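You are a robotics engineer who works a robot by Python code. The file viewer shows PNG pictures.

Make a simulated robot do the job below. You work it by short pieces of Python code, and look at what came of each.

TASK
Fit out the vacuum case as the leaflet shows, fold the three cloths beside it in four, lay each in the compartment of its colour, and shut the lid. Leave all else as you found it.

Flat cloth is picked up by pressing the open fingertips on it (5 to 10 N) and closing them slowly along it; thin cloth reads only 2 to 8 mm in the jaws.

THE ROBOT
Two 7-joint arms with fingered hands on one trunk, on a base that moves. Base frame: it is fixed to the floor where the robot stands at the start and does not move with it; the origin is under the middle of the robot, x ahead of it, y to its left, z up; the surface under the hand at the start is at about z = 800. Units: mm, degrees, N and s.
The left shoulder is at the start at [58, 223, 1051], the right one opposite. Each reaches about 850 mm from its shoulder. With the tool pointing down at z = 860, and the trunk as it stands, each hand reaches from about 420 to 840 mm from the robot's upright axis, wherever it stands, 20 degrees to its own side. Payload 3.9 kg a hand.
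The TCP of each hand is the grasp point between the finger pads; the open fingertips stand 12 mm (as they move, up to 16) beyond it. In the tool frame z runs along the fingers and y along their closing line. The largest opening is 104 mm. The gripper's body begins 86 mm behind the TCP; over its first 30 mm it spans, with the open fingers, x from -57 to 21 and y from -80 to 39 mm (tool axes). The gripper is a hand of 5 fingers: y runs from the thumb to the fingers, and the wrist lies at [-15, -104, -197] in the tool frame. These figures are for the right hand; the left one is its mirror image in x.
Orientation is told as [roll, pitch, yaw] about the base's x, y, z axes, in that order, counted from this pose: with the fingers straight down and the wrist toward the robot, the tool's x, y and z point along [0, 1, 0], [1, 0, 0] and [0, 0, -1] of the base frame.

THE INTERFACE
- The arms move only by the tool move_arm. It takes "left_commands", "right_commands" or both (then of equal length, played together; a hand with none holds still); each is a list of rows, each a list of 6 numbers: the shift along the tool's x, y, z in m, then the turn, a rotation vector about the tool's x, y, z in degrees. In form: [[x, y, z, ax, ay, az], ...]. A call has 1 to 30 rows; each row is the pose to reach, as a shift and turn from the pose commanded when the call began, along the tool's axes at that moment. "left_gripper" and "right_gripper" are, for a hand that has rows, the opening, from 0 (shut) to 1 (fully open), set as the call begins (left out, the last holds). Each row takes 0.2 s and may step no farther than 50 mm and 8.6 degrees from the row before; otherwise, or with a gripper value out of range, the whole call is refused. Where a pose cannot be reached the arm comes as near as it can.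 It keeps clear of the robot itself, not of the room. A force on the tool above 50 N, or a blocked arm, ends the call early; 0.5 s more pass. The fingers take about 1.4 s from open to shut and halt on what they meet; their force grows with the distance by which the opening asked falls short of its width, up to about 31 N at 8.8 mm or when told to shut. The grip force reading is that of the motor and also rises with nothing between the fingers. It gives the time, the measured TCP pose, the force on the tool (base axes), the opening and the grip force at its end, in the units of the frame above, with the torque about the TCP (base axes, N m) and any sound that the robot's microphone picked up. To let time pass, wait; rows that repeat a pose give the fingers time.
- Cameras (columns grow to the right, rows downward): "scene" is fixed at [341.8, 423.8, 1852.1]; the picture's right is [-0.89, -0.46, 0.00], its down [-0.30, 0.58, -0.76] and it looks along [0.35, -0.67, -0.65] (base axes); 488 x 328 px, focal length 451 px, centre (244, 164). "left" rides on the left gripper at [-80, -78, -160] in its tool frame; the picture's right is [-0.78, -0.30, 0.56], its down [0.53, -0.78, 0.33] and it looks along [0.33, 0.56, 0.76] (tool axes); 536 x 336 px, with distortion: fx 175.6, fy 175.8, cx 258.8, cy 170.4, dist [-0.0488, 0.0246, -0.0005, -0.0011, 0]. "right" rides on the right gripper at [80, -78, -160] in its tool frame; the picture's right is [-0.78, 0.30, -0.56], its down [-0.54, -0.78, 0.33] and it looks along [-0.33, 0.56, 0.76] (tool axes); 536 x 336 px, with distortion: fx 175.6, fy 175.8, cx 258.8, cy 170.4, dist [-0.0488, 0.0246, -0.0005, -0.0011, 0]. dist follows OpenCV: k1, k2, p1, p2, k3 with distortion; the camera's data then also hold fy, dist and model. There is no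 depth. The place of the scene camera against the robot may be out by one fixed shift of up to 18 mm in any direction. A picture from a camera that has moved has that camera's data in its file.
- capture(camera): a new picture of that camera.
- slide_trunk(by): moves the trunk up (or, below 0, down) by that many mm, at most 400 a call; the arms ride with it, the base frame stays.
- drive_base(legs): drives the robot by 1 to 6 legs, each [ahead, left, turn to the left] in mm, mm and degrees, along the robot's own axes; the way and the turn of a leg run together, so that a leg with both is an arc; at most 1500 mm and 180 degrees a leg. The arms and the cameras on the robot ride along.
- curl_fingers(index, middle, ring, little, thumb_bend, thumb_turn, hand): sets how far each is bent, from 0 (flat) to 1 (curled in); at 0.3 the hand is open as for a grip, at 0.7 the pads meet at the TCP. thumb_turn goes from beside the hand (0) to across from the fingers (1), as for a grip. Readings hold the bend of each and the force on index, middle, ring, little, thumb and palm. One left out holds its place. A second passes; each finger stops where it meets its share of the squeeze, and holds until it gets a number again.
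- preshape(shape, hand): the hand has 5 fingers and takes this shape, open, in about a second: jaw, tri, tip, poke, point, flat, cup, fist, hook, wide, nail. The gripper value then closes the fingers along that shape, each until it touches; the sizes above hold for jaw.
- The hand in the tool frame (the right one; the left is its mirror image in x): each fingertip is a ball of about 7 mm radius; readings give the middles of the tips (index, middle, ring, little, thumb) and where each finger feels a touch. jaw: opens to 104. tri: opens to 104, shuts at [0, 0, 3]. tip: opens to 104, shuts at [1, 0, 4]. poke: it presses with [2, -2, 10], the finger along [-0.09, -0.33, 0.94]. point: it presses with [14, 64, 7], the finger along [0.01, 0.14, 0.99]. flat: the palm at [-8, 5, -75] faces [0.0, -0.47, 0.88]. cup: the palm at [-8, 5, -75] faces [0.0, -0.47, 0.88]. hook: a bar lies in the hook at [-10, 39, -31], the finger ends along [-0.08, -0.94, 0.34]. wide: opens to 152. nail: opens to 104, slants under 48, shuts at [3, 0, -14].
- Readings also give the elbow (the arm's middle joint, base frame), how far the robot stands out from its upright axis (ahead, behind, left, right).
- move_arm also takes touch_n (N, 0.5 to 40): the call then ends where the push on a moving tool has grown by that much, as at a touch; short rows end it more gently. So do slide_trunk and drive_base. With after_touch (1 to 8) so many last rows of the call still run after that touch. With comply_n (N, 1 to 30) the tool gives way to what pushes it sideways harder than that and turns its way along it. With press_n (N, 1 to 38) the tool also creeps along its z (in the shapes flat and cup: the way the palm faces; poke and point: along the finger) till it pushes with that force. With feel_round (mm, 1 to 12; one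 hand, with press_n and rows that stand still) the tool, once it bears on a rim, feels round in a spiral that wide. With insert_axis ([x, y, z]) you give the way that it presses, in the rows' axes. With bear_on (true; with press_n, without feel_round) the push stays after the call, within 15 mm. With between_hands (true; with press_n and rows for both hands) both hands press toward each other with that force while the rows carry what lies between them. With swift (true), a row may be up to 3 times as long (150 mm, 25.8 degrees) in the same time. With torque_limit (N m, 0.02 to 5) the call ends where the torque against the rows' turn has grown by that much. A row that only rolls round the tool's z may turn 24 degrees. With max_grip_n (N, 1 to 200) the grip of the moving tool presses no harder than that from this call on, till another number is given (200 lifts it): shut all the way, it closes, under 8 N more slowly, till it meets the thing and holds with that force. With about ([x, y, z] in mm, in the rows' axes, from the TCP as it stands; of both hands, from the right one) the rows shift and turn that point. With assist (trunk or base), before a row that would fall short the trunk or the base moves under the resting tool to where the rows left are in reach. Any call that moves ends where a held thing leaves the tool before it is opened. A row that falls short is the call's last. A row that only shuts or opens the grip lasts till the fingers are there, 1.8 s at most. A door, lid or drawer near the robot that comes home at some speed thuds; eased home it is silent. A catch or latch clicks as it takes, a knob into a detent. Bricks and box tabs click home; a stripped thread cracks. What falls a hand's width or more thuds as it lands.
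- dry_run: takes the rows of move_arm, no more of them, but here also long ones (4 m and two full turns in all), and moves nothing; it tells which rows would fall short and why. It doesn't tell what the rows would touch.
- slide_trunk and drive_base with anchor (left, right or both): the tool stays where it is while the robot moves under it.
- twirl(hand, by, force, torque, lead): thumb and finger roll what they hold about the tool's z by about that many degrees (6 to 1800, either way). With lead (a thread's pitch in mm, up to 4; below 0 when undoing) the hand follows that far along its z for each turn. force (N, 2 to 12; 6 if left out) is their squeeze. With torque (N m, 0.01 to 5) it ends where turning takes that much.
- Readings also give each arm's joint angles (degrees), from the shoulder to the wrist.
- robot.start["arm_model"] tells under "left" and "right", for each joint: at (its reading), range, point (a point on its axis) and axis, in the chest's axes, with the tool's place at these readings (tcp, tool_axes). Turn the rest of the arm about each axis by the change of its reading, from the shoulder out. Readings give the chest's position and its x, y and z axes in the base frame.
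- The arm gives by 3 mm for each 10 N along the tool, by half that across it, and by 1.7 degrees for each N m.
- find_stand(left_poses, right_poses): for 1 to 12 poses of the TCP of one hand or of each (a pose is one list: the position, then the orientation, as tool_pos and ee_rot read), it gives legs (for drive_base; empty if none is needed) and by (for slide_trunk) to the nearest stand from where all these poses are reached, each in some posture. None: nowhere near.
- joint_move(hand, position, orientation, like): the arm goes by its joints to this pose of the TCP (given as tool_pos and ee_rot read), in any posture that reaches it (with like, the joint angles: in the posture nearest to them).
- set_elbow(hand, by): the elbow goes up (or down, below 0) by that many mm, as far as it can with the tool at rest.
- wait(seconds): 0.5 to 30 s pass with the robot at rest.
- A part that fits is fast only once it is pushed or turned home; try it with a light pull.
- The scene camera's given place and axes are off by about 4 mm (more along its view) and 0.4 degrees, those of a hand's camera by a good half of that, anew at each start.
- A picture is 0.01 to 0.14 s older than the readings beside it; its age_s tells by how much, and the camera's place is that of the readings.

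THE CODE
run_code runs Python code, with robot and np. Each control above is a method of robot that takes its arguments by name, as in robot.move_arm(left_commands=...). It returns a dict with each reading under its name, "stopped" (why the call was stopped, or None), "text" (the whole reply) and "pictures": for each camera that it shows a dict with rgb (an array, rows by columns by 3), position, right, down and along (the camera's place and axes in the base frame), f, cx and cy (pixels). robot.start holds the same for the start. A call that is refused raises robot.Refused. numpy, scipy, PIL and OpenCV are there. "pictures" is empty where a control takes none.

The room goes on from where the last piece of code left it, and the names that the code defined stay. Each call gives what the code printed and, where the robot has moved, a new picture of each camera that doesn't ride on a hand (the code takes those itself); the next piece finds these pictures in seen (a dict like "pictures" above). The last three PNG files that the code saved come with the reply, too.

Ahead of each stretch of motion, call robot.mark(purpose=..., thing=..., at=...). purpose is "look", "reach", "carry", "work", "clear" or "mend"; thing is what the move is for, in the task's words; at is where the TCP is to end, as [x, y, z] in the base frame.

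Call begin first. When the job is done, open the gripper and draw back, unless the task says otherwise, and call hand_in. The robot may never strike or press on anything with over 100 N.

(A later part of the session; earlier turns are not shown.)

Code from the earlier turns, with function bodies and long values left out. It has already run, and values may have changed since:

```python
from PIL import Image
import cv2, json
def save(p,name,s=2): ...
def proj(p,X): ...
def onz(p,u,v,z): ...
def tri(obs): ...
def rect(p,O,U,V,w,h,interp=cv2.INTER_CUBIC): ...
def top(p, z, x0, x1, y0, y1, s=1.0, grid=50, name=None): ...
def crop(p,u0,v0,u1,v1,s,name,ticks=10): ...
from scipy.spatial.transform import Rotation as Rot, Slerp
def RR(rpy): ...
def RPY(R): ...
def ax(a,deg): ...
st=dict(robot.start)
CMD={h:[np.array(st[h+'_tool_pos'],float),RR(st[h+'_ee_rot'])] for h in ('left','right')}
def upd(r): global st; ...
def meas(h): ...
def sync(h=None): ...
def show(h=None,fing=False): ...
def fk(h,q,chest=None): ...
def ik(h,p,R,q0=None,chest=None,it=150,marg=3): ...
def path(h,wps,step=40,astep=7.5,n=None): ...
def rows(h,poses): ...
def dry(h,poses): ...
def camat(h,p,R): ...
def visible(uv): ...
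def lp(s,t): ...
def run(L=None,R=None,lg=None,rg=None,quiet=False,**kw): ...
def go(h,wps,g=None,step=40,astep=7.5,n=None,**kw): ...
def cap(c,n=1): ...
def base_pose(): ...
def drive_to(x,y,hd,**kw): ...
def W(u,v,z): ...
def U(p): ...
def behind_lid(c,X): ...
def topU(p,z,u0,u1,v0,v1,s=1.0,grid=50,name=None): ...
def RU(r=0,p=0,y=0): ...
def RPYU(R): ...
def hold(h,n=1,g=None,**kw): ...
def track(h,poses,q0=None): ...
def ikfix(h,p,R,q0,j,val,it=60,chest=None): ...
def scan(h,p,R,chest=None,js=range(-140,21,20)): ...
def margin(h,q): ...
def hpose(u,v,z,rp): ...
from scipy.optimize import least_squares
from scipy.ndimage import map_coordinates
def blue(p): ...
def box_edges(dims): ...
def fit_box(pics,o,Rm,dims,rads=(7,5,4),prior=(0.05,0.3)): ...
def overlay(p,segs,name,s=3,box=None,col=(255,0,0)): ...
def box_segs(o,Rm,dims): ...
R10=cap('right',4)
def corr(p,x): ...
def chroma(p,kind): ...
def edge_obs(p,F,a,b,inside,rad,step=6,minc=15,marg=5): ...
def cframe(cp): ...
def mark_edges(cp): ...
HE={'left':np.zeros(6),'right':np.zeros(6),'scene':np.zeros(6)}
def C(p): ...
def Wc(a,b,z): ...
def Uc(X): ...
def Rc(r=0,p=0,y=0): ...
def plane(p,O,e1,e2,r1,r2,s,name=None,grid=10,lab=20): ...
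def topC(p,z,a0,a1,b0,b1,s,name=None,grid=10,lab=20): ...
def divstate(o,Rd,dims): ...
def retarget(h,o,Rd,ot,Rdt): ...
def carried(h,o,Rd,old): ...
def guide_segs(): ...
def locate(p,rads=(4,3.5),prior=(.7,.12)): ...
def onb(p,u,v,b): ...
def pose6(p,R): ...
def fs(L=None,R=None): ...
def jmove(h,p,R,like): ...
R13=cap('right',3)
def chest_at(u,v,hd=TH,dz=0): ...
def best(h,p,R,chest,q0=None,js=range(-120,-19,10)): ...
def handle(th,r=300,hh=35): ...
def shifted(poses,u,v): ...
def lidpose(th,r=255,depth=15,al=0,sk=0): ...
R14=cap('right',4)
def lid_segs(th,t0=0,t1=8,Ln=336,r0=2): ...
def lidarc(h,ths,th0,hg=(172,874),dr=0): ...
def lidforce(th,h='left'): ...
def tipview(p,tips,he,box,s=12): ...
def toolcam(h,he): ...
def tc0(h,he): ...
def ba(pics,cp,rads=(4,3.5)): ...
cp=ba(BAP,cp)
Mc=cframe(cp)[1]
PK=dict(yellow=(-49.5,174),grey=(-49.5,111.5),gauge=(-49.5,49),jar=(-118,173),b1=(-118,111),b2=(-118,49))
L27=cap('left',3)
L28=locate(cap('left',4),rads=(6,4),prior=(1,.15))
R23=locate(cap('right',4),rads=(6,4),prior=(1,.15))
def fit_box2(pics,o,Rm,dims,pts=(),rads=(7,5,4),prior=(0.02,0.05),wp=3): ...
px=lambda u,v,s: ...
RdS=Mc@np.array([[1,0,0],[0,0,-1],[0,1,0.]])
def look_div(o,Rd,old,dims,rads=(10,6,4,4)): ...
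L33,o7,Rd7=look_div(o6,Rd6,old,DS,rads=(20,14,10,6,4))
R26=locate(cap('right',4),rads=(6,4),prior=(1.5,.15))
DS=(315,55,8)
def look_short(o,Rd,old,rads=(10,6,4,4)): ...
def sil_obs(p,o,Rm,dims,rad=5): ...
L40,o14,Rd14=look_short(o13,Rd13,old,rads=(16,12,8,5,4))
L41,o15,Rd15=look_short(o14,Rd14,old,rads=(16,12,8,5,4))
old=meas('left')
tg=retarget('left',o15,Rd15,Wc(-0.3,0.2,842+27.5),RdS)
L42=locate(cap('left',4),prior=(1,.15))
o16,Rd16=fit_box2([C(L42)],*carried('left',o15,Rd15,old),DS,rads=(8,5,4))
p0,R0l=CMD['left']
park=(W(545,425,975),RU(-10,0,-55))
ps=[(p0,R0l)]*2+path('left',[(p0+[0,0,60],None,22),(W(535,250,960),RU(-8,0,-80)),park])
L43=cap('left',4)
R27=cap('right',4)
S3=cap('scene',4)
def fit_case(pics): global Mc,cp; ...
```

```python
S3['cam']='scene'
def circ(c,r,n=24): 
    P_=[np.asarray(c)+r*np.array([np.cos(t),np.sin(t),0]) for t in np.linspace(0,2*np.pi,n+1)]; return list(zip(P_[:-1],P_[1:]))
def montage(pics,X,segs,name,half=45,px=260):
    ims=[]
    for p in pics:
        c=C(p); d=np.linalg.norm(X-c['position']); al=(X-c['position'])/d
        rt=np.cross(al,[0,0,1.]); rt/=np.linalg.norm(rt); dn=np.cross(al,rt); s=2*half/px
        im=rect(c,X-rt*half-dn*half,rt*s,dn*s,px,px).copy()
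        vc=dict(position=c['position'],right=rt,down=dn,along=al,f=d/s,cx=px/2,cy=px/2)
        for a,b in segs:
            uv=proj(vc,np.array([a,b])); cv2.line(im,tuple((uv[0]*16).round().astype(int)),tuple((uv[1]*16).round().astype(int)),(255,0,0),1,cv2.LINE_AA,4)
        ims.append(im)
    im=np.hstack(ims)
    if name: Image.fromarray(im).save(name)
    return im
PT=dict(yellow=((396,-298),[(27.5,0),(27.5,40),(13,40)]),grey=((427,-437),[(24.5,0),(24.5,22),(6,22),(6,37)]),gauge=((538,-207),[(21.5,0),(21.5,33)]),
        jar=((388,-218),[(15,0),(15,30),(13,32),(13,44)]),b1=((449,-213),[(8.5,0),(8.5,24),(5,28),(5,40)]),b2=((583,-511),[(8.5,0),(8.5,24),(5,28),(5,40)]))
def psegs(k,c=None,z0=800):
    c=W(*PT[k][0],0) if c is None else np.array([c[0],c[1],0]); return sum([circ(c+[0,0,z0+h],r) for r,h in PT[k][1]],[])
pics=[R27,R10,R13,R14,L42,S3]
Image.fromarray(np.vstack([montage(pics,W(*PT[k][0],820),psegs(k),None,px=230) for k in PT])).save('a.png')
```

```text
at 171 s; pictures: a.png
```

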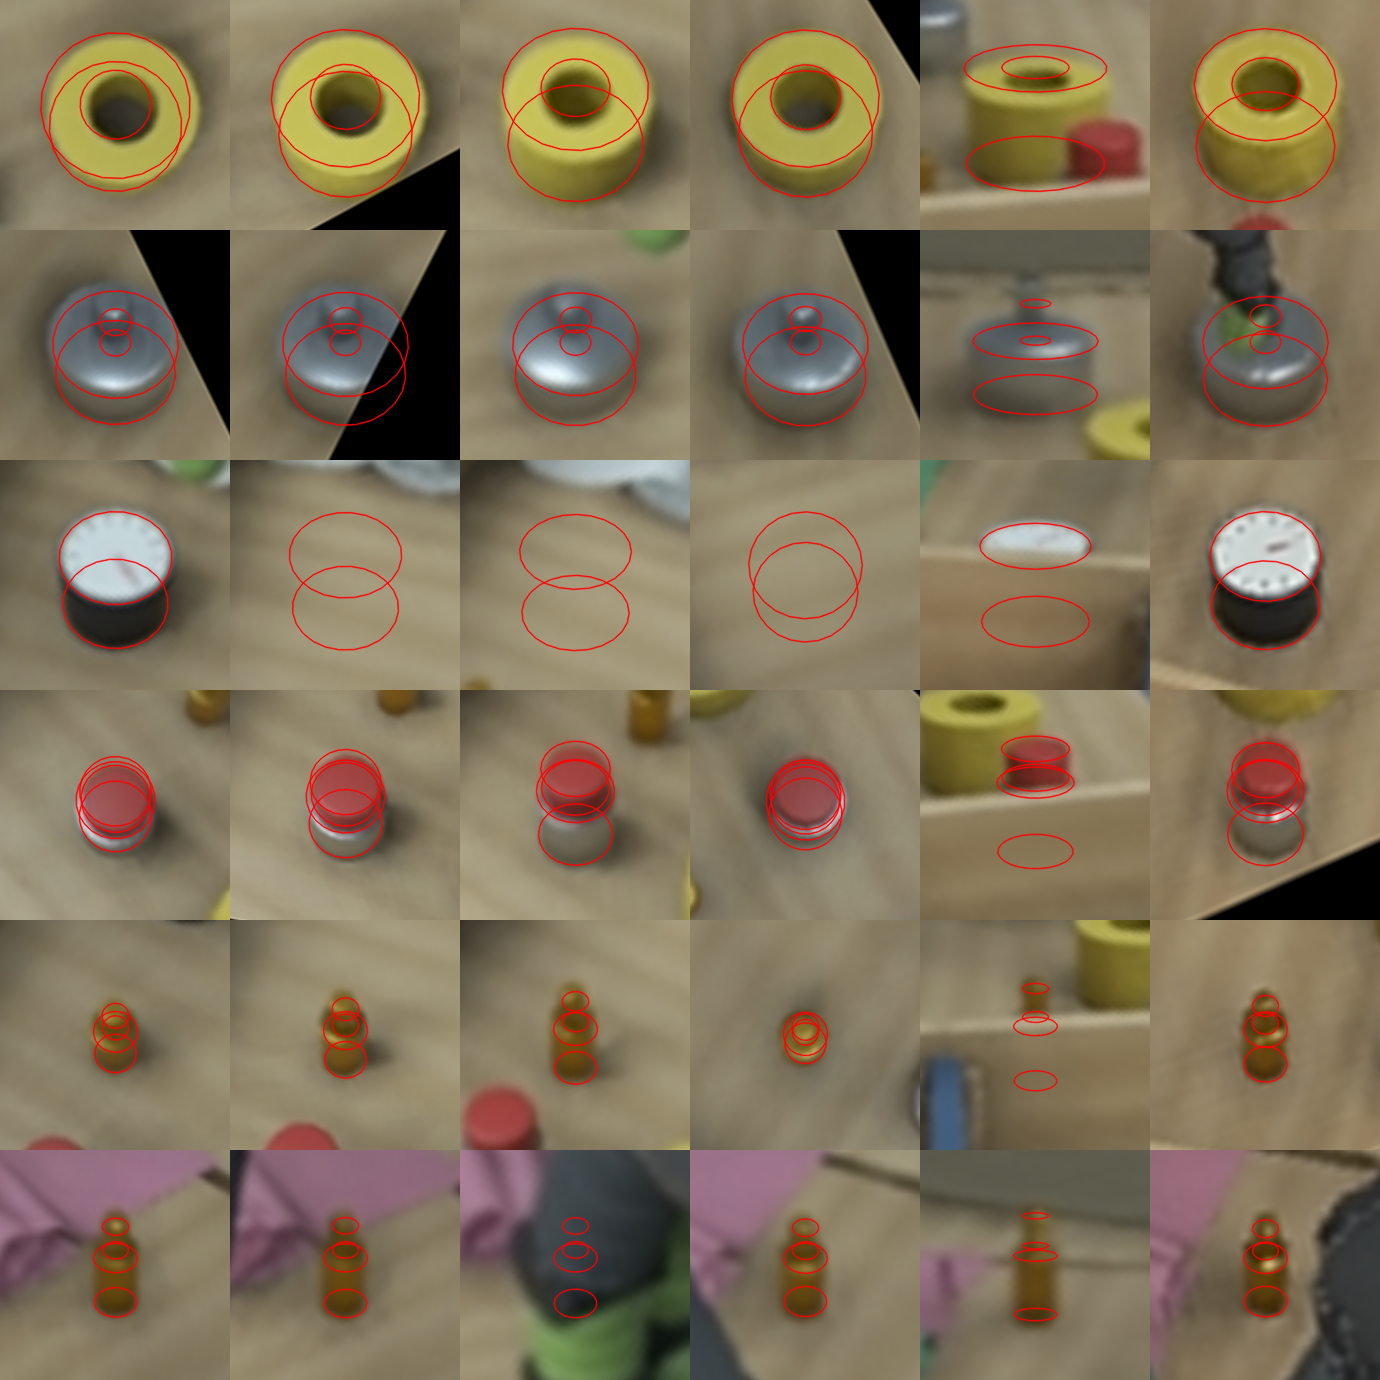

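```python
PT['yellow']=((395,-300),[(28.3,0),(28.3,35),(13.3,35)]); PT['grey']=((428.5,-436),[(25,0),(25,24),(6,26),(6,47)])
PT['gauge']=((538.5,-207),[(21.7,0),(21.7,34)]); PT['jar']=((388,-218.5),[(15,0),(15,28),(13,30),(13,42)])
for k in('b1','b2'): PT[k]=(PT[k][0],[(8.5,0),(8.5,27),(5,30),(5,43)])
PR_=dict(yellow=29.6,grey=26.5,gauge=23.3,jar=17,b1=10.5,b2=10.5)
def pocket_obs(p,zf,rad=3.5):
    c=C(p); g=p['rgb'][...,0].astype(float); out=[]
    for k in PK:
        cen=Wc(*PK[k],zf)
        for t in np.arange(0,360,12):
            e=np.array([np.cos(np.radians(t)),np.sin(np.radians(t)),0])
            tow=c['position']-cen-e*PR_[k]; top=(tow@e)>0      # near side: top edge is the outline; far side: floor edge
            X=cen+e*PR_[k]-([0,0,0] if top else [0,0,zf-cp[3]]); uv=proj(c,X)
            if np.isnan(uv).any() or not(6<uv[0]<529 and 6<uv[1]<329): continue
            n=proj(c,X+e)-uv; n/=np.linalg.norm(n); ss=np.arange(-rad,rad+.01,.25); q=uv+ss[:,None]*n
            f=map_coordinates(g,[q[:,1],q[:,0]],order=1); bl=map_coordinates(p['rgb'][...,2].astype(float),[q[:,1],q[:,0]],order=1)
            if f[0]<f[-1]+22 or f[-1]>75 or f[0]<bl[0]+5: continue
            w=(f-f[-1])/(f[0]-f[-1])
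            if np.abs(np.diff(w)).sum()>1.6: continue
            i=np.argmax(w<.5); out.append((k,e,top,uv+n*(ss[i-1]+.25*(w[i-1]-.5)/(w[i-1]-w[i]+1e-9)),n))
    return out
pics=[L27,L28,L33,L42,L43]; ZF=821.; KS=list(PK)
for it in range(2):
    OB=[(C(p),pocket_obs(p,ZF)) for p in pics]
    def f(x):
        r=[]
        for c,ob in OB:
            X=np.array([Wc(x[3*KS.index(k)],x[3*KS.index(k)+1],x[18] if top else cp[3])+e*x[3*KS.index(k)+2] for k,e,top,uv,n in ob])
            r.append(((proj(c,X)-np.array([o[3] for o in ob]))*np.array([o[4] for o in ob])).sum(1))
        return np.concatenate(r)
    s=least_squares(f,np.r_[np.concatenate([[*PK[k],PR_[k]] for k in KS]),ZF],loss='soft_l1',f_scale=.4,max_nfev=10)
    for i,k in enumerate(KS): PK[k]=tuple(s.x[3*i:3*i+2]); PR_[k]=s.x[3*i+2]
    ZF=s.x[18]; print(s.x[:18].reshape(6,3).round(1),ZF.round(1),np.median(np.abs(s.fun)).round(2),len(s.fun))
```

```text
[[ -50.1  172.3   28.8]
 [ -50.1  110.6   26. ]
 [ -49.9   48.    22.8]
 [-118.7  170.9   15.9]
 [-118.7  110.5   10.1]
 [-118.6   48.1   10. ]] 821.6 0.24 368
[[ -49.9  172.1   28.6]
 [ -50.   110.4   26. ]
 [ -49.8   47.9   22.7]
 [-118.5  171.    15.9]
 [-118.5  110.4   10.1]
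 [-118.4   47.9   10. ]] 821.5 0.19 387
at 171 s; pictures: none, as the robot has not moved
```

```python
import inspect
print(st.keys())
show('right');show('left')
print(PT,PK,PR_)
```

```text
dict_keys(['stopped', 'text', 'time_s', 'left_tool_pos', 'left_ee_rot', 'left_contact_force', 'left_wrist_torque', 'left_opening', 'left_grip_force', 'left_shape', 'left_bend', 'left_finger forces', 'left_fingertips', 'left_joint angles', 'left_elbow', 'right_tool_pos', 'right_ee_rot', 'right_contact_force', 'right_wrist_torque', 'right_opening', 'right_grip_force', 'right_shape', 'right_bend', 'right_finger forces', 'right_fingertips', 'right_joint angles', 'right_elbow', 'trunk travel left (down, up)', 'robot x, y, heading', 'stands out', 'chest position', 'chest axes', 'pictures', 'arm_model', "right joints allow a turn about the tool's z of", 'right_touch', 'stopped in row 7 (right hand)', 'left_mean force', 'right_mean force', "left joints allow a turn about the tool's z of", 'left_touch', 'stopped in row 8 (left hand)', 'stopped in row 6 (left hand)', 'stopped in row 10 (left hand)', 'stopped in row 4 (right hand)', 'the right upper arm leant on something, up to 17 N', 'stops so far', 'stopped in row 14 (right hand)', 'stopped in row 9 (left hand)', 'stopped in row 5 (left hand)', 'stopped in row 13 (left hand)'])
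right [407.4, -340.4, 975.4] [0.1, -0.3, 31.7] F [0.0, 0.5, 0.2] T [0.03, 0.0, 0.0] open 76.1 grip 0.1 q [113.7, 67.6, -88.3, 91.1, 105.9, -68.9, -15.9]
  t 170.6 stopped None base [-80.3, 68.8, -7.8] chest [-62.5, 66.9, 1062.0]
left [599.2, 343.3, 975.5] [-10.3, 0.5, -63.2] F [-0.4, 0.4, -0.3] T [-0.02, 0.02, -0.01] open 31.7 grip 0.0 q [103.7, 33.5, -56.1, 23.1, 95.1, -99.1, -57.2]
  t 170.6 stopped None base [-80.3, 68.8, -7.8] chest [-62.5, 66.9, 1062.0]
{'yellow': ((395, -300), [(28.3, 0), (28.3, 35), (13.3, 35)]), 'grey': ((428.5, -436), [(25, 0), (25, 24), (6, 26), (6, 47)]), 'gauge': ((538.5, -207), [(21.7, 0), (21.7, 34)]), 'jar': ((388, -218.5), [(15, 0), (15, 28), (13, 30), (13, 42)]), 'b1': ((449, -213), [(8.5, 0), (8.5, 27), (5, 30), (5, 43)]), 'b2': ((583, -511), [(8.5, 0), (8.5, 27), (5, 30), (5, 43)])} {'yellow': (np.float64(-49.93168895046114), np.float64(172.0661084841069)), 'grey': (np.float64(-49.99649278117401), np.float64(110.42979225876545)), 'gauge': (np.float64(-49.75679408418209), np.float64(47.940974614655936)), 'jar': (np.float64(-118.45642305535496), np.float64(171.0431118347372)), 'b1': (np.float64(-118.4623757559268), np.float64(110.40857542559695)), 'b2': (np.float64(-118.40606600625591), np.float64(47.9490538936229))} {'yellow': np.float64(28.580792872828493), 'grey': np.float64(25.950101162936424), 'gauge': np.float64(22.737967936405788), 'jar': np.float64(15.877222032664683), 'b1': np.float64(10.142711712210847), 'b2': np.float64(10.011799251405172)}
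at 171 s; pictures: none, as the robot has not moved
```

```python
ps=cap('scene',4); pl=cap('left',4); pr=cap('right',4)
save(ps,'s.png',2); save(pl,'l.png',2); save(pr,'r.png',2)
```

```text
at 171 s; pictures: s.png, l.png, r.png
```

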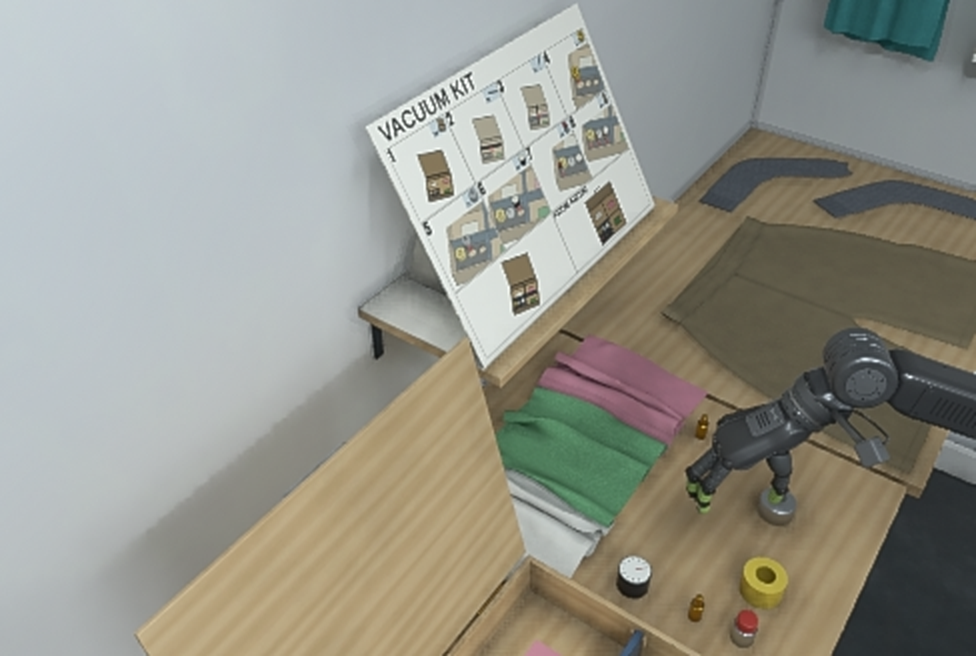

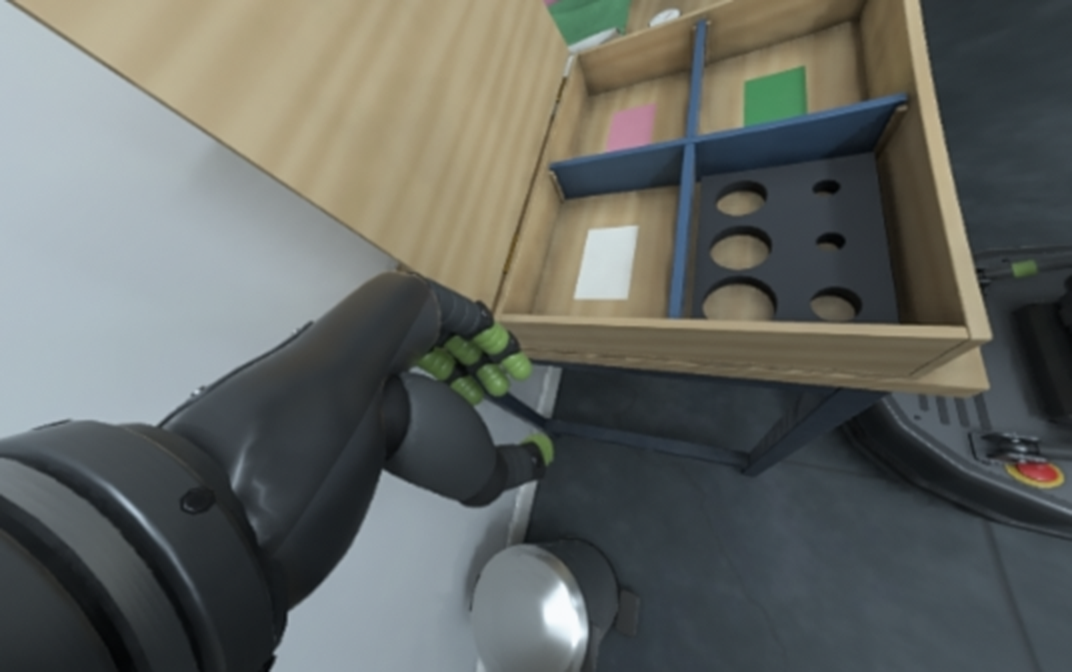

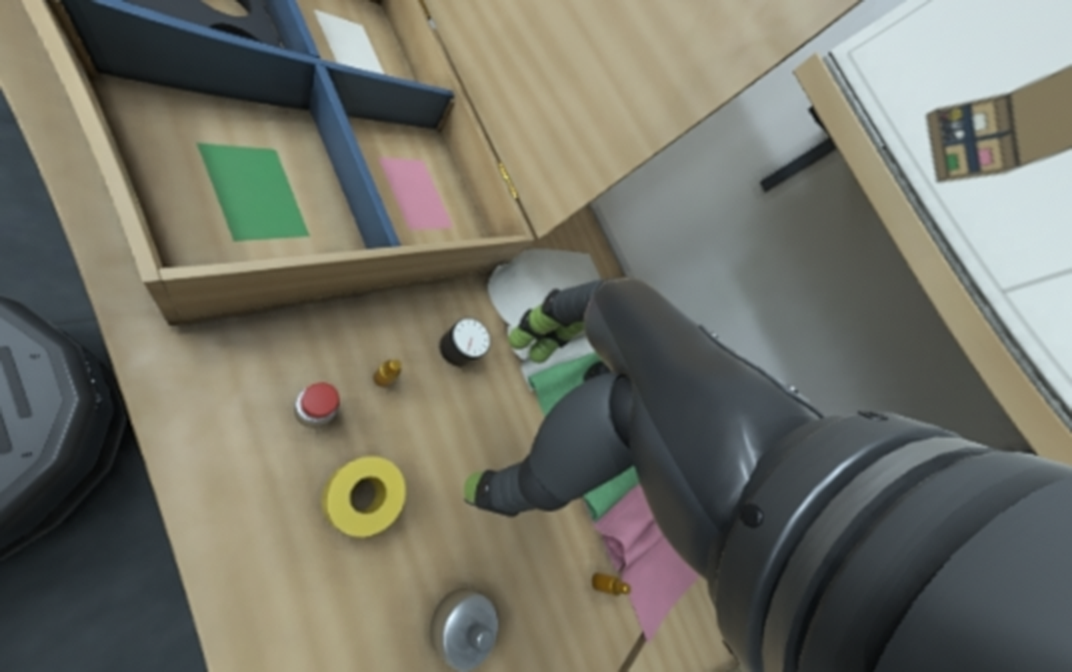

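```python
locate(pr); locate(pl)
ims=[]
for k in PT:
    ims.append(montage([pr,ps],W(*PT[k][0],820),psegs(k),None,half=45,px=240))
im=np.vstack([np.hstack(ims[0:2]),np.hstack(ims[2:4]),np.hstack(ims[4:6])]); Image.fromarray(im).save('m.png')
print(st['right_fingertips'],st['right_bend'])
```

```text
locate right 134 [ 0.59  1.19  0.21 -0.14  0.07  0.03]
locate left 121 [ 0.01  0.53 -0.47  0.02  0.13  0.02]
[[7.9, 43.6, 4.0], [-8.3, 43.6, 4.1], [-24.7, -6.6, -54.8], [-37.0, -8.7, -62.4], [-0.1, -46.0, 3.2]] [0.41, 0.41, 0.95, 0.96, 0.41, 0.99]
at 171 s; pictures: m.png
```

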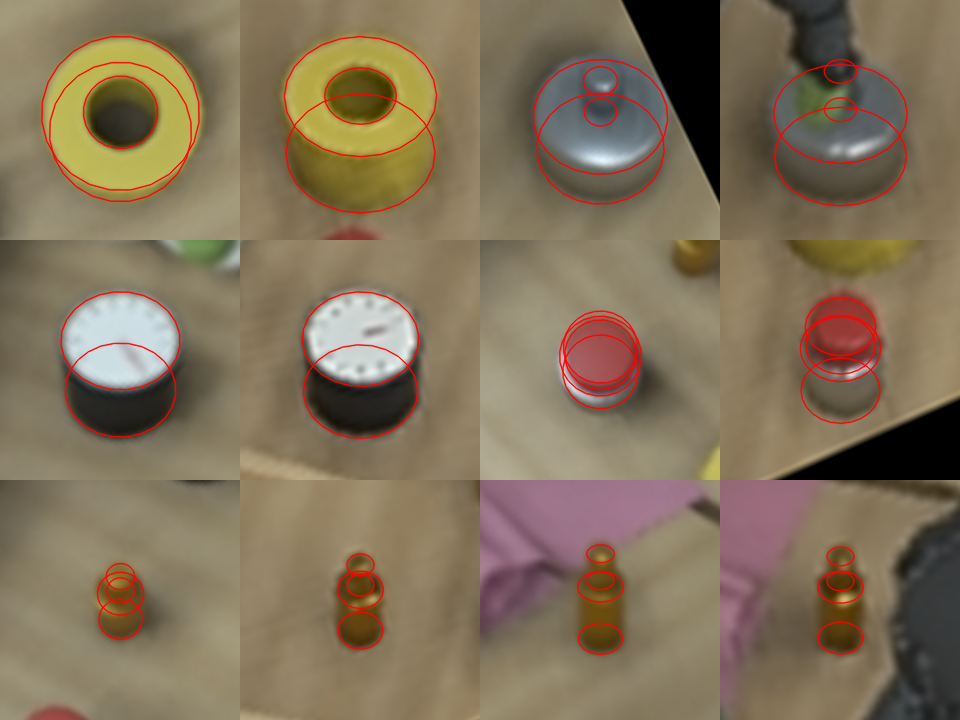

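```python
Rg=RU(0,0,45); yv=Rg[:,1]
cy_=W(*PT['yellow'][0],0)
pg=cy_-yv*20.8+[0,0,828]
robot.mark(purpose='reach',thing='yellow ring',at=pg.round(1).tolist())
upd(robot.preshape(shape='tip',hand='right'))
print(st['right_fingertips'],st['right_opening'])
go('right',[(pg+[0,0,60],Rg),(pg+[0,0,28],Rg,20)],g=0.23,step=35)
show('right',True)
pr=cap('right',4); ps=cap('scene',4); locate(pr)
def tipsW(h):
    p,R=meas(h); return [p+R@np.array(t) for t in st[h+'_fingertips']]
def tsegs(h,idx=(0,4)):
    T=tipsW(h); return sum([circ(T[i],7) for i in idx],[])
montage([pr,ps],cy_+[0,0,835],psegs('yellow')+tsegs('right'),'m.png',half=60,px=480)
save(pr,'r.png',2)
print([ (U(t)).round(1) for t in tipsW('right')])
```

```text
[[1.0, 58.8, 2.1], [-8.9, -3.1, -45.5], [-24.7, -6.6, -54.8], [-37.0, -8.7, -62.4], [0.4, -59.0, 1.1]] 96.8
right [332.9, -363.9, 855.2] [0.0, -0.2, 36.6] F [-0.5, 0.2, 0.4] T [-0.02, -0.01, -0.01] open 23.4 grip 0.0 q [99.7, 82.9, -91.2, 104.1, 106.8, -55.7, -28.8]
  t 173.4 stopped None base [-80.3, 68.8, -7.8] chest [-63.6, 67.2, 1062.4]
  >> right joints allow a turn about the tool's z of: [180.0, -150.0] | stops so far: 1
right [332.9, -363.9, 855.2] [0.0, -0.2, 36.6] F [-0.5, 0.2, 0.4] T [-0.02, -0.01, -0.01] open 23.4 grip 0.0 q [99.7, 82.9, -91.2, 104.1, 106.8, -55.7, -28.8]
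   tips [[1.0, 15.4, 3.0], [-9.3, -4.3, -48.1], [-25.4, -7.3, -55.9], [-35.9, -7.8, -62.8], [0.8, -16.4, 2.9]] ff [0.1, 0.1, 0.0, 0.1, 0.0, 0.0] bend [0.65, 0.94, 0.96, 0.97, 0.61, 1.0]
  t 173.4 stopped None base [-80.3, 68.8, -7.8] chest [-63.6, 67.2, 1062.4]
locate right 49 [-0.76  0.73 -0.68 -0.06 -0.08  0.02]
[array([ 391.6, -301.1,  852.3]), array([ 384.8, -322.4,  903.3]), array([ 394. , -336. ,  911.1]), array([ 401. , -343.8,  918. ]), array([ 369.2, -323.7,  852.2])]
at 173 s; pictures: scene, m.png, r.png
```

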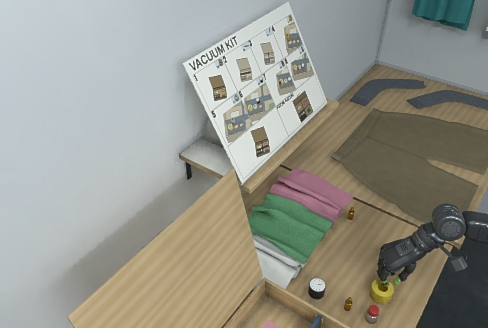

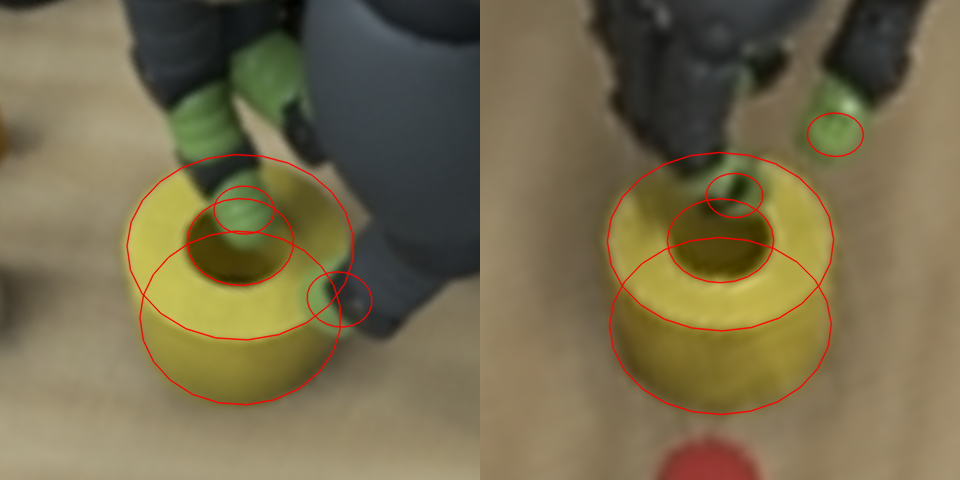

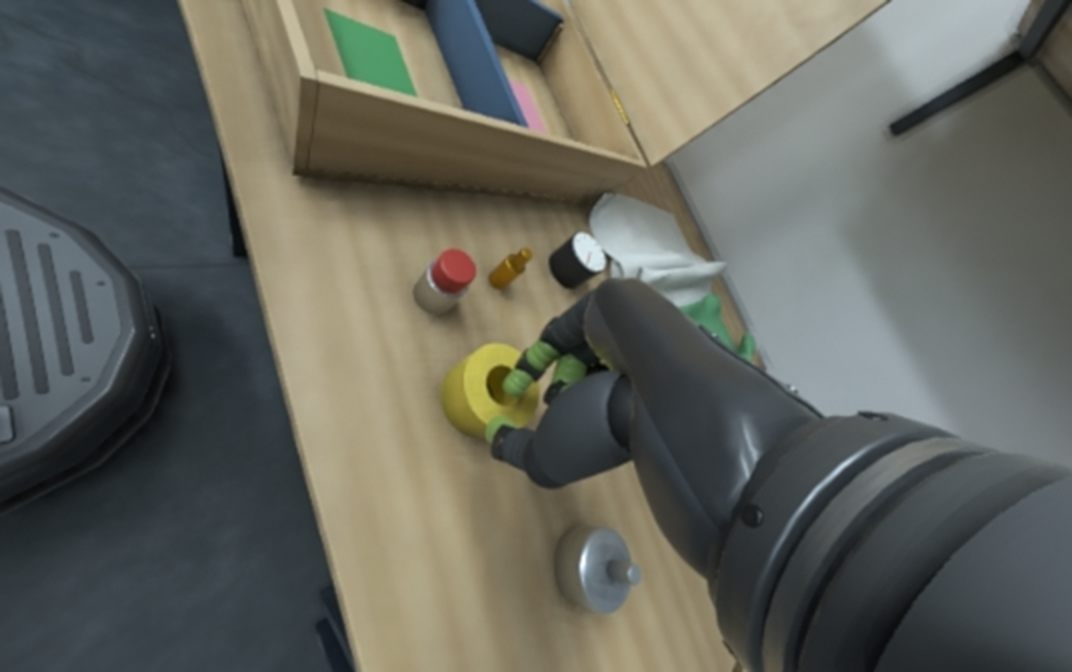

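```python
sync('right')
pg=cy_-yv*20.3-Rg[:,0]*0.9+[0,0,827]
go('right',[(pg+[0,0,14],Rg),(pg,Rg)],step=14,touch_n=4)
if not st['stopped']:
    hold('right',1,g=0,max_grip_n=14); show('right',True); print(st.get('right_touch'))
pr=cap('right',4); ps=cap('scene',4); locate(pr)
montage([pr,ps],cy_+[0,0,835],psegs('yellow')+tsegs('right'),'m.png',half=60,px=480)
print([ (U(t)).round(1) for t in tipsW('right')])
```

```text
right [331.8, -365.9, 826.1] [0.1, -0.2, 37.1] F [-0.7, -0.1, 0.6] T [0.02, 0.0, 0.01] open 20.6 grip 0.1 q [96.2, 82.7, -92.5, 103.3, 107.0, -51.7, -31.7]
  t 175.1 stopped None base [-80.3, 68.8, -7.8] chest [-63.6, 67.2, 1062.4]
  >> right joints allow a turn about the tool's z of: [180.0, -150.0] | stops so far: 1
right [332.1, -365.7, 826.5] [0.1, -0.2, 37.1] F [1.1, -0.4, 0.4] T [0.06, 0.0, -0.05] open 7.5 grip 13.7 q [96.2, 82.7, -92.4, 103.3, 107.0, -51.7, -31.6]
  t 176.4 stopped None base [-80.3, 68.8, -7.8] chest [-63.5, 67.2, 1062.4]
  >> right joints allow a turn about the tool's z of: [180.0, -150.0] | stops so far: 1
right [332.1, -365.7, 826.5] [0.1, -0.2, 37.1] F [1.1, -0.4, 0.4] T [0.06, 0.0, -0.05] open 7.5 grip 13.7 q [96.2, 82.7, -92.4, 103.3, 107.0, -51.7, -31.6]
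   tips [[3.4, 11.1, 4.3], [-8.7, -3.6, -51.9], [-24.9, -6.9, -59.7], [-36.8, -6.7, -66.0], [-0.2, -11.8, 2.7]] ff [13.4, 0.0, 0.0, 0.0, 13.1, 0.0] bend [0.66, 0.96, 0.98, 1.0, 0.67, 1.0]
  t 176.4 stopped None base [-80.3, 68.8, -7.8] chest [-63.5, 67.2, 1062.4]
[[3.4, 6.6, 3.5], None, None, None, [1.0, -7.0, 2.5]]
locate right 22 [ 0.04  0.46  0.24 -0.17 -0.02  0.06]
[array([ 386.3, -304.3,  822.2]), array([ 384.5, -323.5,  878.4]), array([ 393.6, -337.2,  886.1]), array([ 402.2, -345.5,  892.4]), array([ 372.7, -323.1,  823.8])]
at 176 s; pictures: scene, m.png
```

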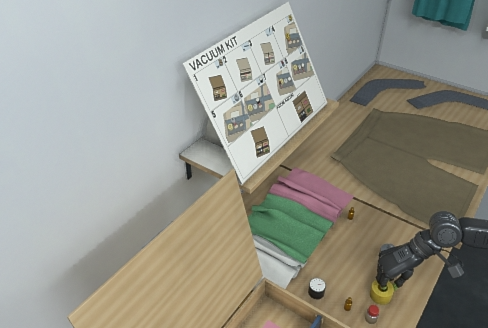

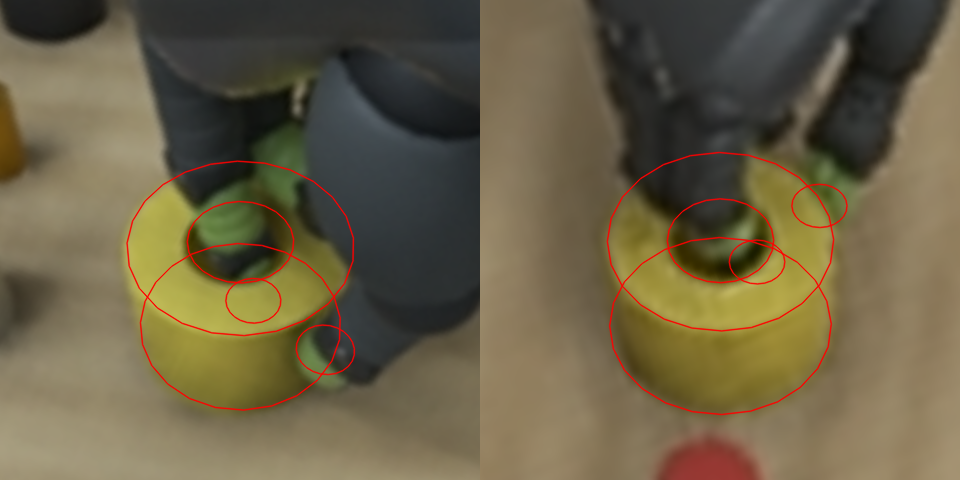

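```python
p0,R0_=meas('right'); sync('right')
off=cy_+[0,0,800]-p0     # ring bottom centre from TCP
tgt=Wc(*PK['yellow'],ZF+9)-off
robot.mark(purpose='carry',thing='yellow ring',at=(tgt-[0,0,22]).round(1).tolist())
up=p0+[0,0,100]
d=tgt-p0; d[2]=0; dn=d/np.linalg.norm(d)
wps=[(p0+[0,0,20],None,20),(p0+[0,0,70]+dn*10,None,30),(up+dn*60,None,35),(np.r_[tgt[:2],up[2]]-dn*35,None,48),(np.r_[tgt[:2],up[2]-18],None,25),(tgt,None,20)]
P=path('right',wps); print(len(P)); print(dry('right',P)[:300])
run(R=P); show('right',True)
pr=cap('right',4); pl=cap('left',4); locate(pr); locate(pl)
c=meas('right')[0]+off
montage([pr,pl],Wc(*PK['yellow'],835),psegs('yellow',c,c[2])+circ(Wc(*PK['yellow'],ZF),PR_['yellow']),'m.png',half=60,px=480)
save(pr,'r.png',2); save(pl,'l.png',2)
```

```text
20
every row is in reach
right fingertips at the last pose, as now bent (base frame): [[461.0, 203.0, 853.0], [457.0, 185.0, 909.0], [463.0, 170.0, 917.0], [470.0, 161.0, 923.0], [444.0, 187.0, 854.0]]
right [454.5, 193.8, 856.7] [0.0, -0.1, 37.1] F [0.4, -0.5, -1.8] T [-0.02, 0.01, 0.03] open 7.4 grip 13.9 q [101.3, -3.1, -92.8, 78.3, 67.9, -58.6, 43.7]
  t 181.6 stopped None base [-80.3, 68.8, -7.8] chest [-62.9, 69.1, 1061.4]
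  >> right joints allow a turn about the tool's z of: [60.0, -70.0] | stops so far: 1
right [454.5, 193.8, 856.7] [0.0, -0.1, 37.1] F [0.4, -0.5, -1.8] T [-0.02, 0.01, 0.03] open 7.4 grip 13.9 q [101.3, -3.1, -92.8, 78.3, 67.9, -58.6, 43.7]
   tips [[3.5, 11.8, 4.9], [-8.9, -2.8, -57.9], [-25.3, -4.0, -66.4], [-37.2, -4.5, -70.7], [1.7, -12.1, 2.6]] ff [13.8, 0.0, 0.0, 0.1, 13.0, 0.0] bend [0.66, 1.0, 1.0, 1.0, 0.67, 1.0]
  t 181.6 stopped None base [-80.3, 68.8, -7.8] chest [-62.9, 69.1, 1061.4]
few marks
locate left 95 [-0.16  0.09  0.4  -0.02 -0.1  -0.05]
at 182 s; pictures: scene, m.png, r.png, l.png
```

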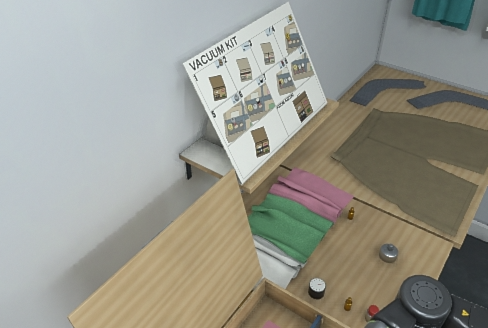

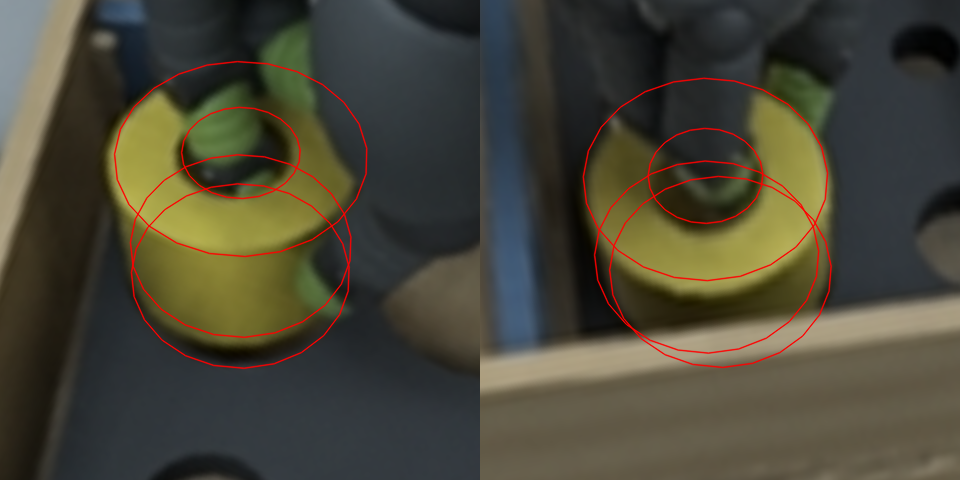

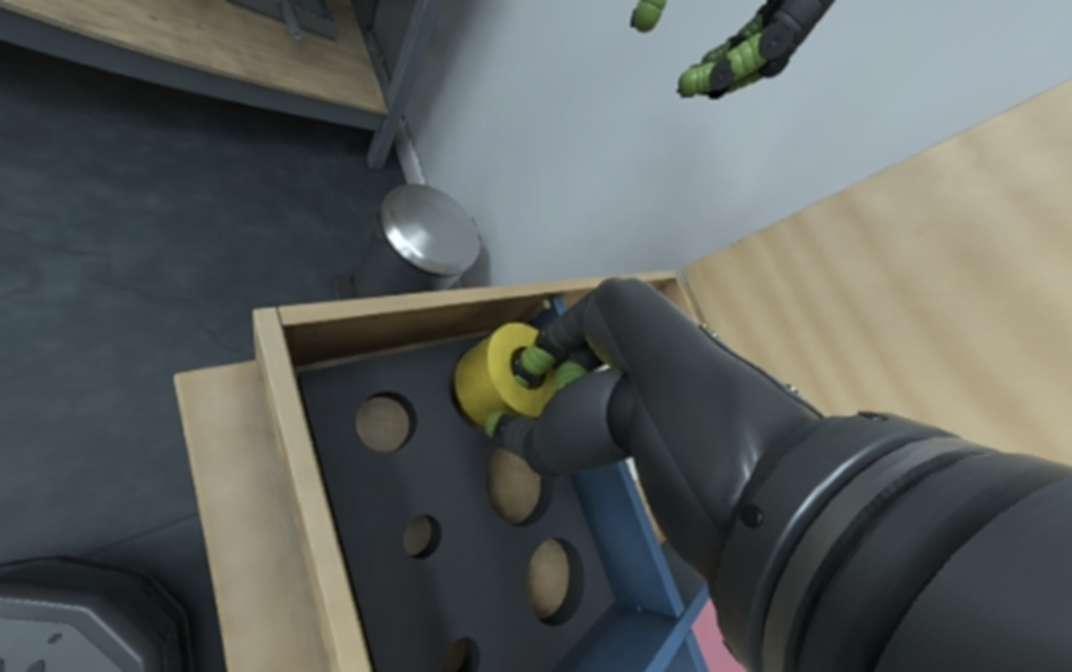

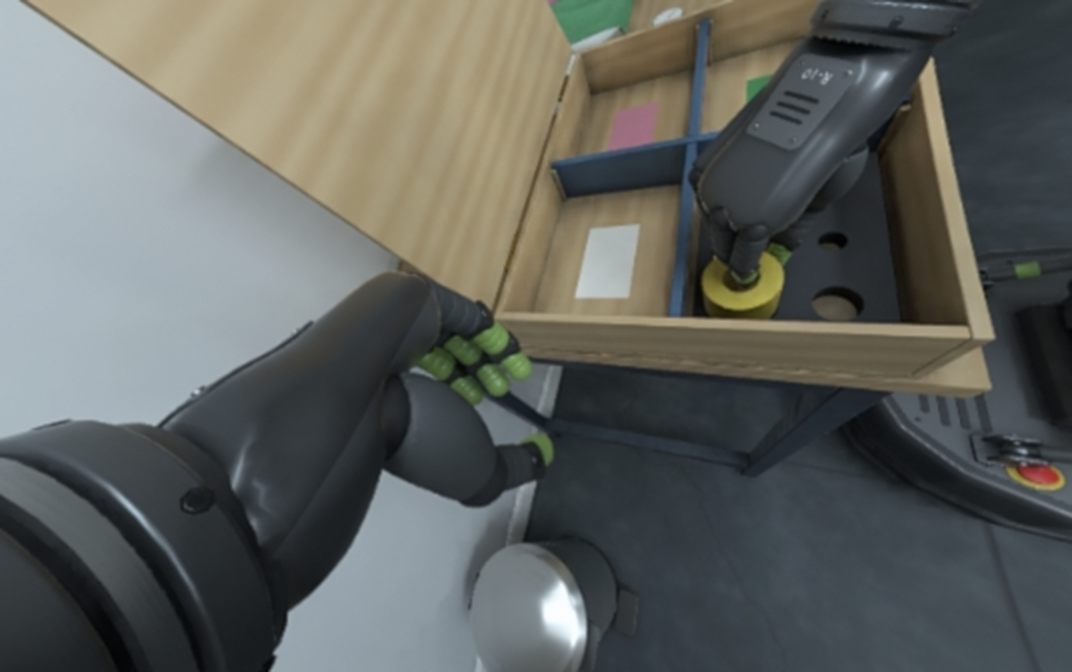

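```python
sg=sum([circ(Wc(*PK[k],ZF),PR_[k]) for k in PK],[])
overlay(C(pr),sg,'a.png',5,(150,140,330,336))
overlay(C(pl),sg,'b.png',7,(330,75,460,175))
```

```text
at 182 s; pictures: a.png, b.png
```

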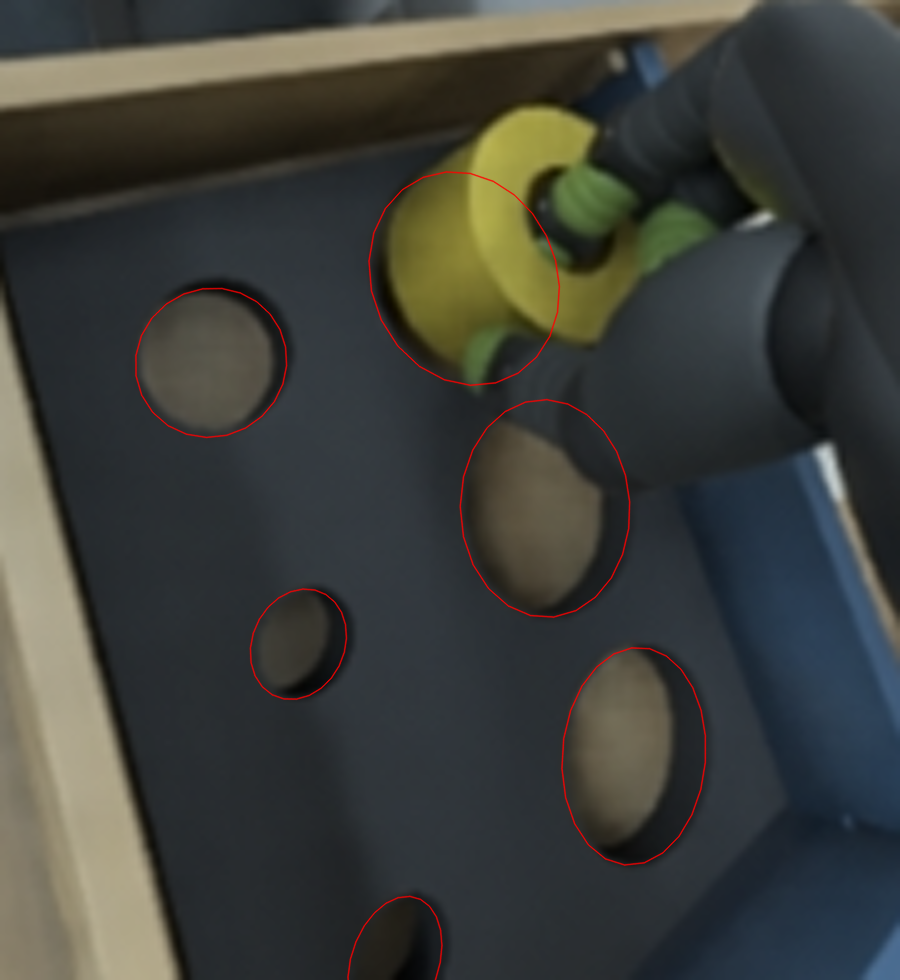

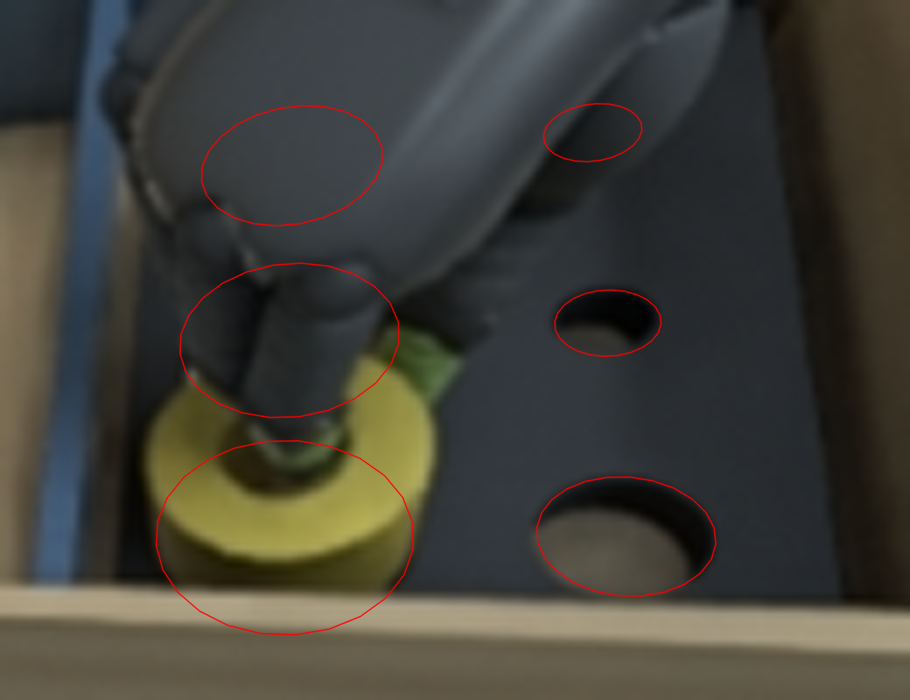

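```python
def locp(p,prior=(.8,.12)):
    p['dx']=np.zeros(6)
    for it in range(2):
        O=pocket_obs(p,ZF)
        if len(O)<10: print('few pockets',len(O)); return p
        X=np.array([Wc(*PK[k],ZF if top else cp[3])+e*PR_[k] for k,e,top,uv,n in O]); uv=np.array([o[3] for o in O]); n=np.array([o[4] for o in O]); E=np.array([o[1] for o in O])
        p0=corr(p,HE[p['cam']])
        s=least_squares(lambda x: np.r_[((proj(corr(p0,x[:6]),X+E*x[6])-uv)*n).sum(1)/.4,x[:6]/np.repeat(prior,3),x[6]/.7],np.r_[p['dx'],0],loss='soft_l1',f_scale=2); p['dx']=s.x[:6]
    print('locp',p['cam'],len(O),s.x.round(2)); return p
def cylpts(x,r,h,T):
    Rm=Rot.from_rotvec(np.radians([x[3],x[4],0])).as_matrix(); T=np.radians(np.atleast_1d(T))
    e=np.c_[np.cos(T),np.sin(T),0*T]
    return x[:3]+(e*r+[0,0,h])@Rm.T, e@Rm.T
def cylsegs(x,prof):
    S=[]
    for r,h in prof:
        X,_=cylpts(x,r,h,np.arange(0,361,12)); S+=list(zip(X[:-1],X[1:]))
    return S
def fitcyl(x0,obs,prior=(5,5,3,5,5),show_=True):
    """obs: list of (pic,r,h,pixel pts)"""
    T=np.arange(0,360,1.)
    def res(x):
        out=[]
        for p,r,h,pts in obs:
            uv=proj(C(p),cylpts(x,r,h,T)[0]); a=uv; b=np.roll(uv,-1,0)
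            for q in pts:
                i=np.argmin(np.linalg.norm((a+b)/2-q,axis=1)); d=b[i]-a[i]; d/=np.linalg.norm(d); out.append((d[0]*(q[1]-a[i][1])-d[1]*(q[0]-a[i][0]))/.4)
        return np.r_[out,(x-x0)/np.array(prior)]
    s=least_squares(res,np.array(x0,float),loss='soft_l1',f_scale=2)
    if show_: print('res',(s.fun[:-5]*.4).round(1))
    return s.x
def zp(pts,s,box): return (np.array(pts,float)+.5)/s-.5+np.array(box[:2])
locp(pr)
A_=lambda P_: zp(P_,5,(150,140)); B_=lambda P_: zp(P_,7,(330,75))
x0=np.r_[c,0,0]
obs=[(pr,28.3,35,A_([(545,105),(585,116),(505,113),(478,145),(469,190),(480,245),(510,300),(550,333),(585,342)])),
     (pr,28.3,0,A_([(388,235),(388,270),(400,305),(425,340),(450,360)])),
     (pl,28.3,35,B_([(145,455),(157,410),(160,505),(205,545),(270,561),(340,552),(400,513),(433,455),(425,410)]))]
x=fitcyl(x0,obs); print(x-x0, Uc(x[:3]), PK['yellow'])
montage([pr,pl],Wc(*PK['yellow'],835),cylsegs(x,PT['yellow'][1])+circ(Wc(*PK['yellow'],ZF),PR_['yellow']),'m.png',half=60,px=480)
```

```text
locp right 79 [-2.46  1.19  2.11 -0.11 -0.07 -0.33 -0.33]
res [ 0.1  0.4  0.4  0.3  0.2 -0.2  0.1  0.1 -0.1 -0.   0.4  0.3  0.2  0.3  0.6  1.4 -0.2 -0.1 -0.1  0.  -0.5 -0.2 -0.1]
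[-3.70086306  1.53725159 -4.28771784  0.16778366  5.23529684] [-50.26398506 173.36110169 825.91228216] (np.float64(-49.93168895046114), np.float64(172.0661084841069))
at 182 s; pictures: m.png
```

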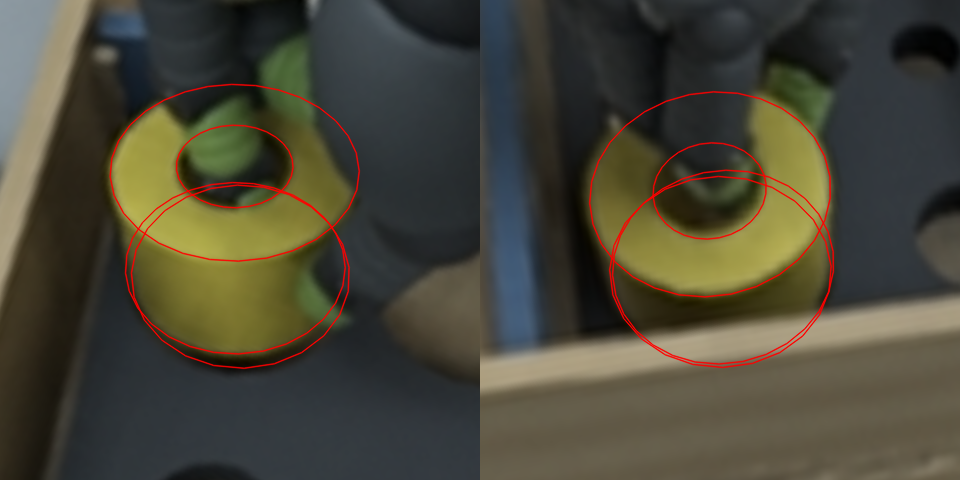

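```python
def place_pose(h,x,k,z,tilt=None):
    pm,Rm=meas(h); tl=np.array(x[3:5] if tilt is None else tilt)
    dR=Rot.from_rotvec(-np.radians([tl[0],tl[1],0])).as_matrix()
    return Wc(*PK[k],z)+dR@(pm-x[:3]),dR@Rm
sync('right')
pa,Ra=place_pose('right',x,'yellow',825,tilt=(-0.8,5))
pb=pa-[0,0,21]
robot.mark(purpose='carry',thing='yellow ring',at=(pa-[0,0,18]).round(1).tolist())
go('right',[(pa,Ra),(pb,Ra,5)],astep=3,touch_n=5)
print('bottom z',825+meas('right')[0][2]-pa[2])
pr=cap('right',4); pl=cap('left',4); locp(pr); locate(pl)
xx=np.r_[Wc(*PK['yellow'],807),0,0]
montage([pr,pl],Wc(*PK['yellow'],830),cylsegs(xx,PT['yellow'][1][1:])+circ(Wc(*PK['yellow'],ZF),PR_['yellow']),'m.png',half=60,px=480)
```

```text
right [450.8, 192.6, 834.9] [-2.0, -4.4, 37.2] F [1.0, 1.7, 2.4] T [-0.02, 0.03, -0.03] open 7.5 grip 14.3 q [97.7, -1.4, -94.2, 83.2, 57.0, -56.8, 49.8]
  t 183.5 stopped None base [-80.3, 68.8, -7.8] chest [-63.6, 69.5, 1064.0]
  >> right joints allow a turn about the tool's z of: [70.0, -90.0] | stops so far: 1
bottom z 805.505445457213
locp right 98 [-1.12  1.15  1.12  0.13 -0.01 -0.07 -0.05]
locate left 108 [-0.37  0.11  0.31 -0.01 -0.06 -0.1 ]
at 184 s; pictures: scene, m.png
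```

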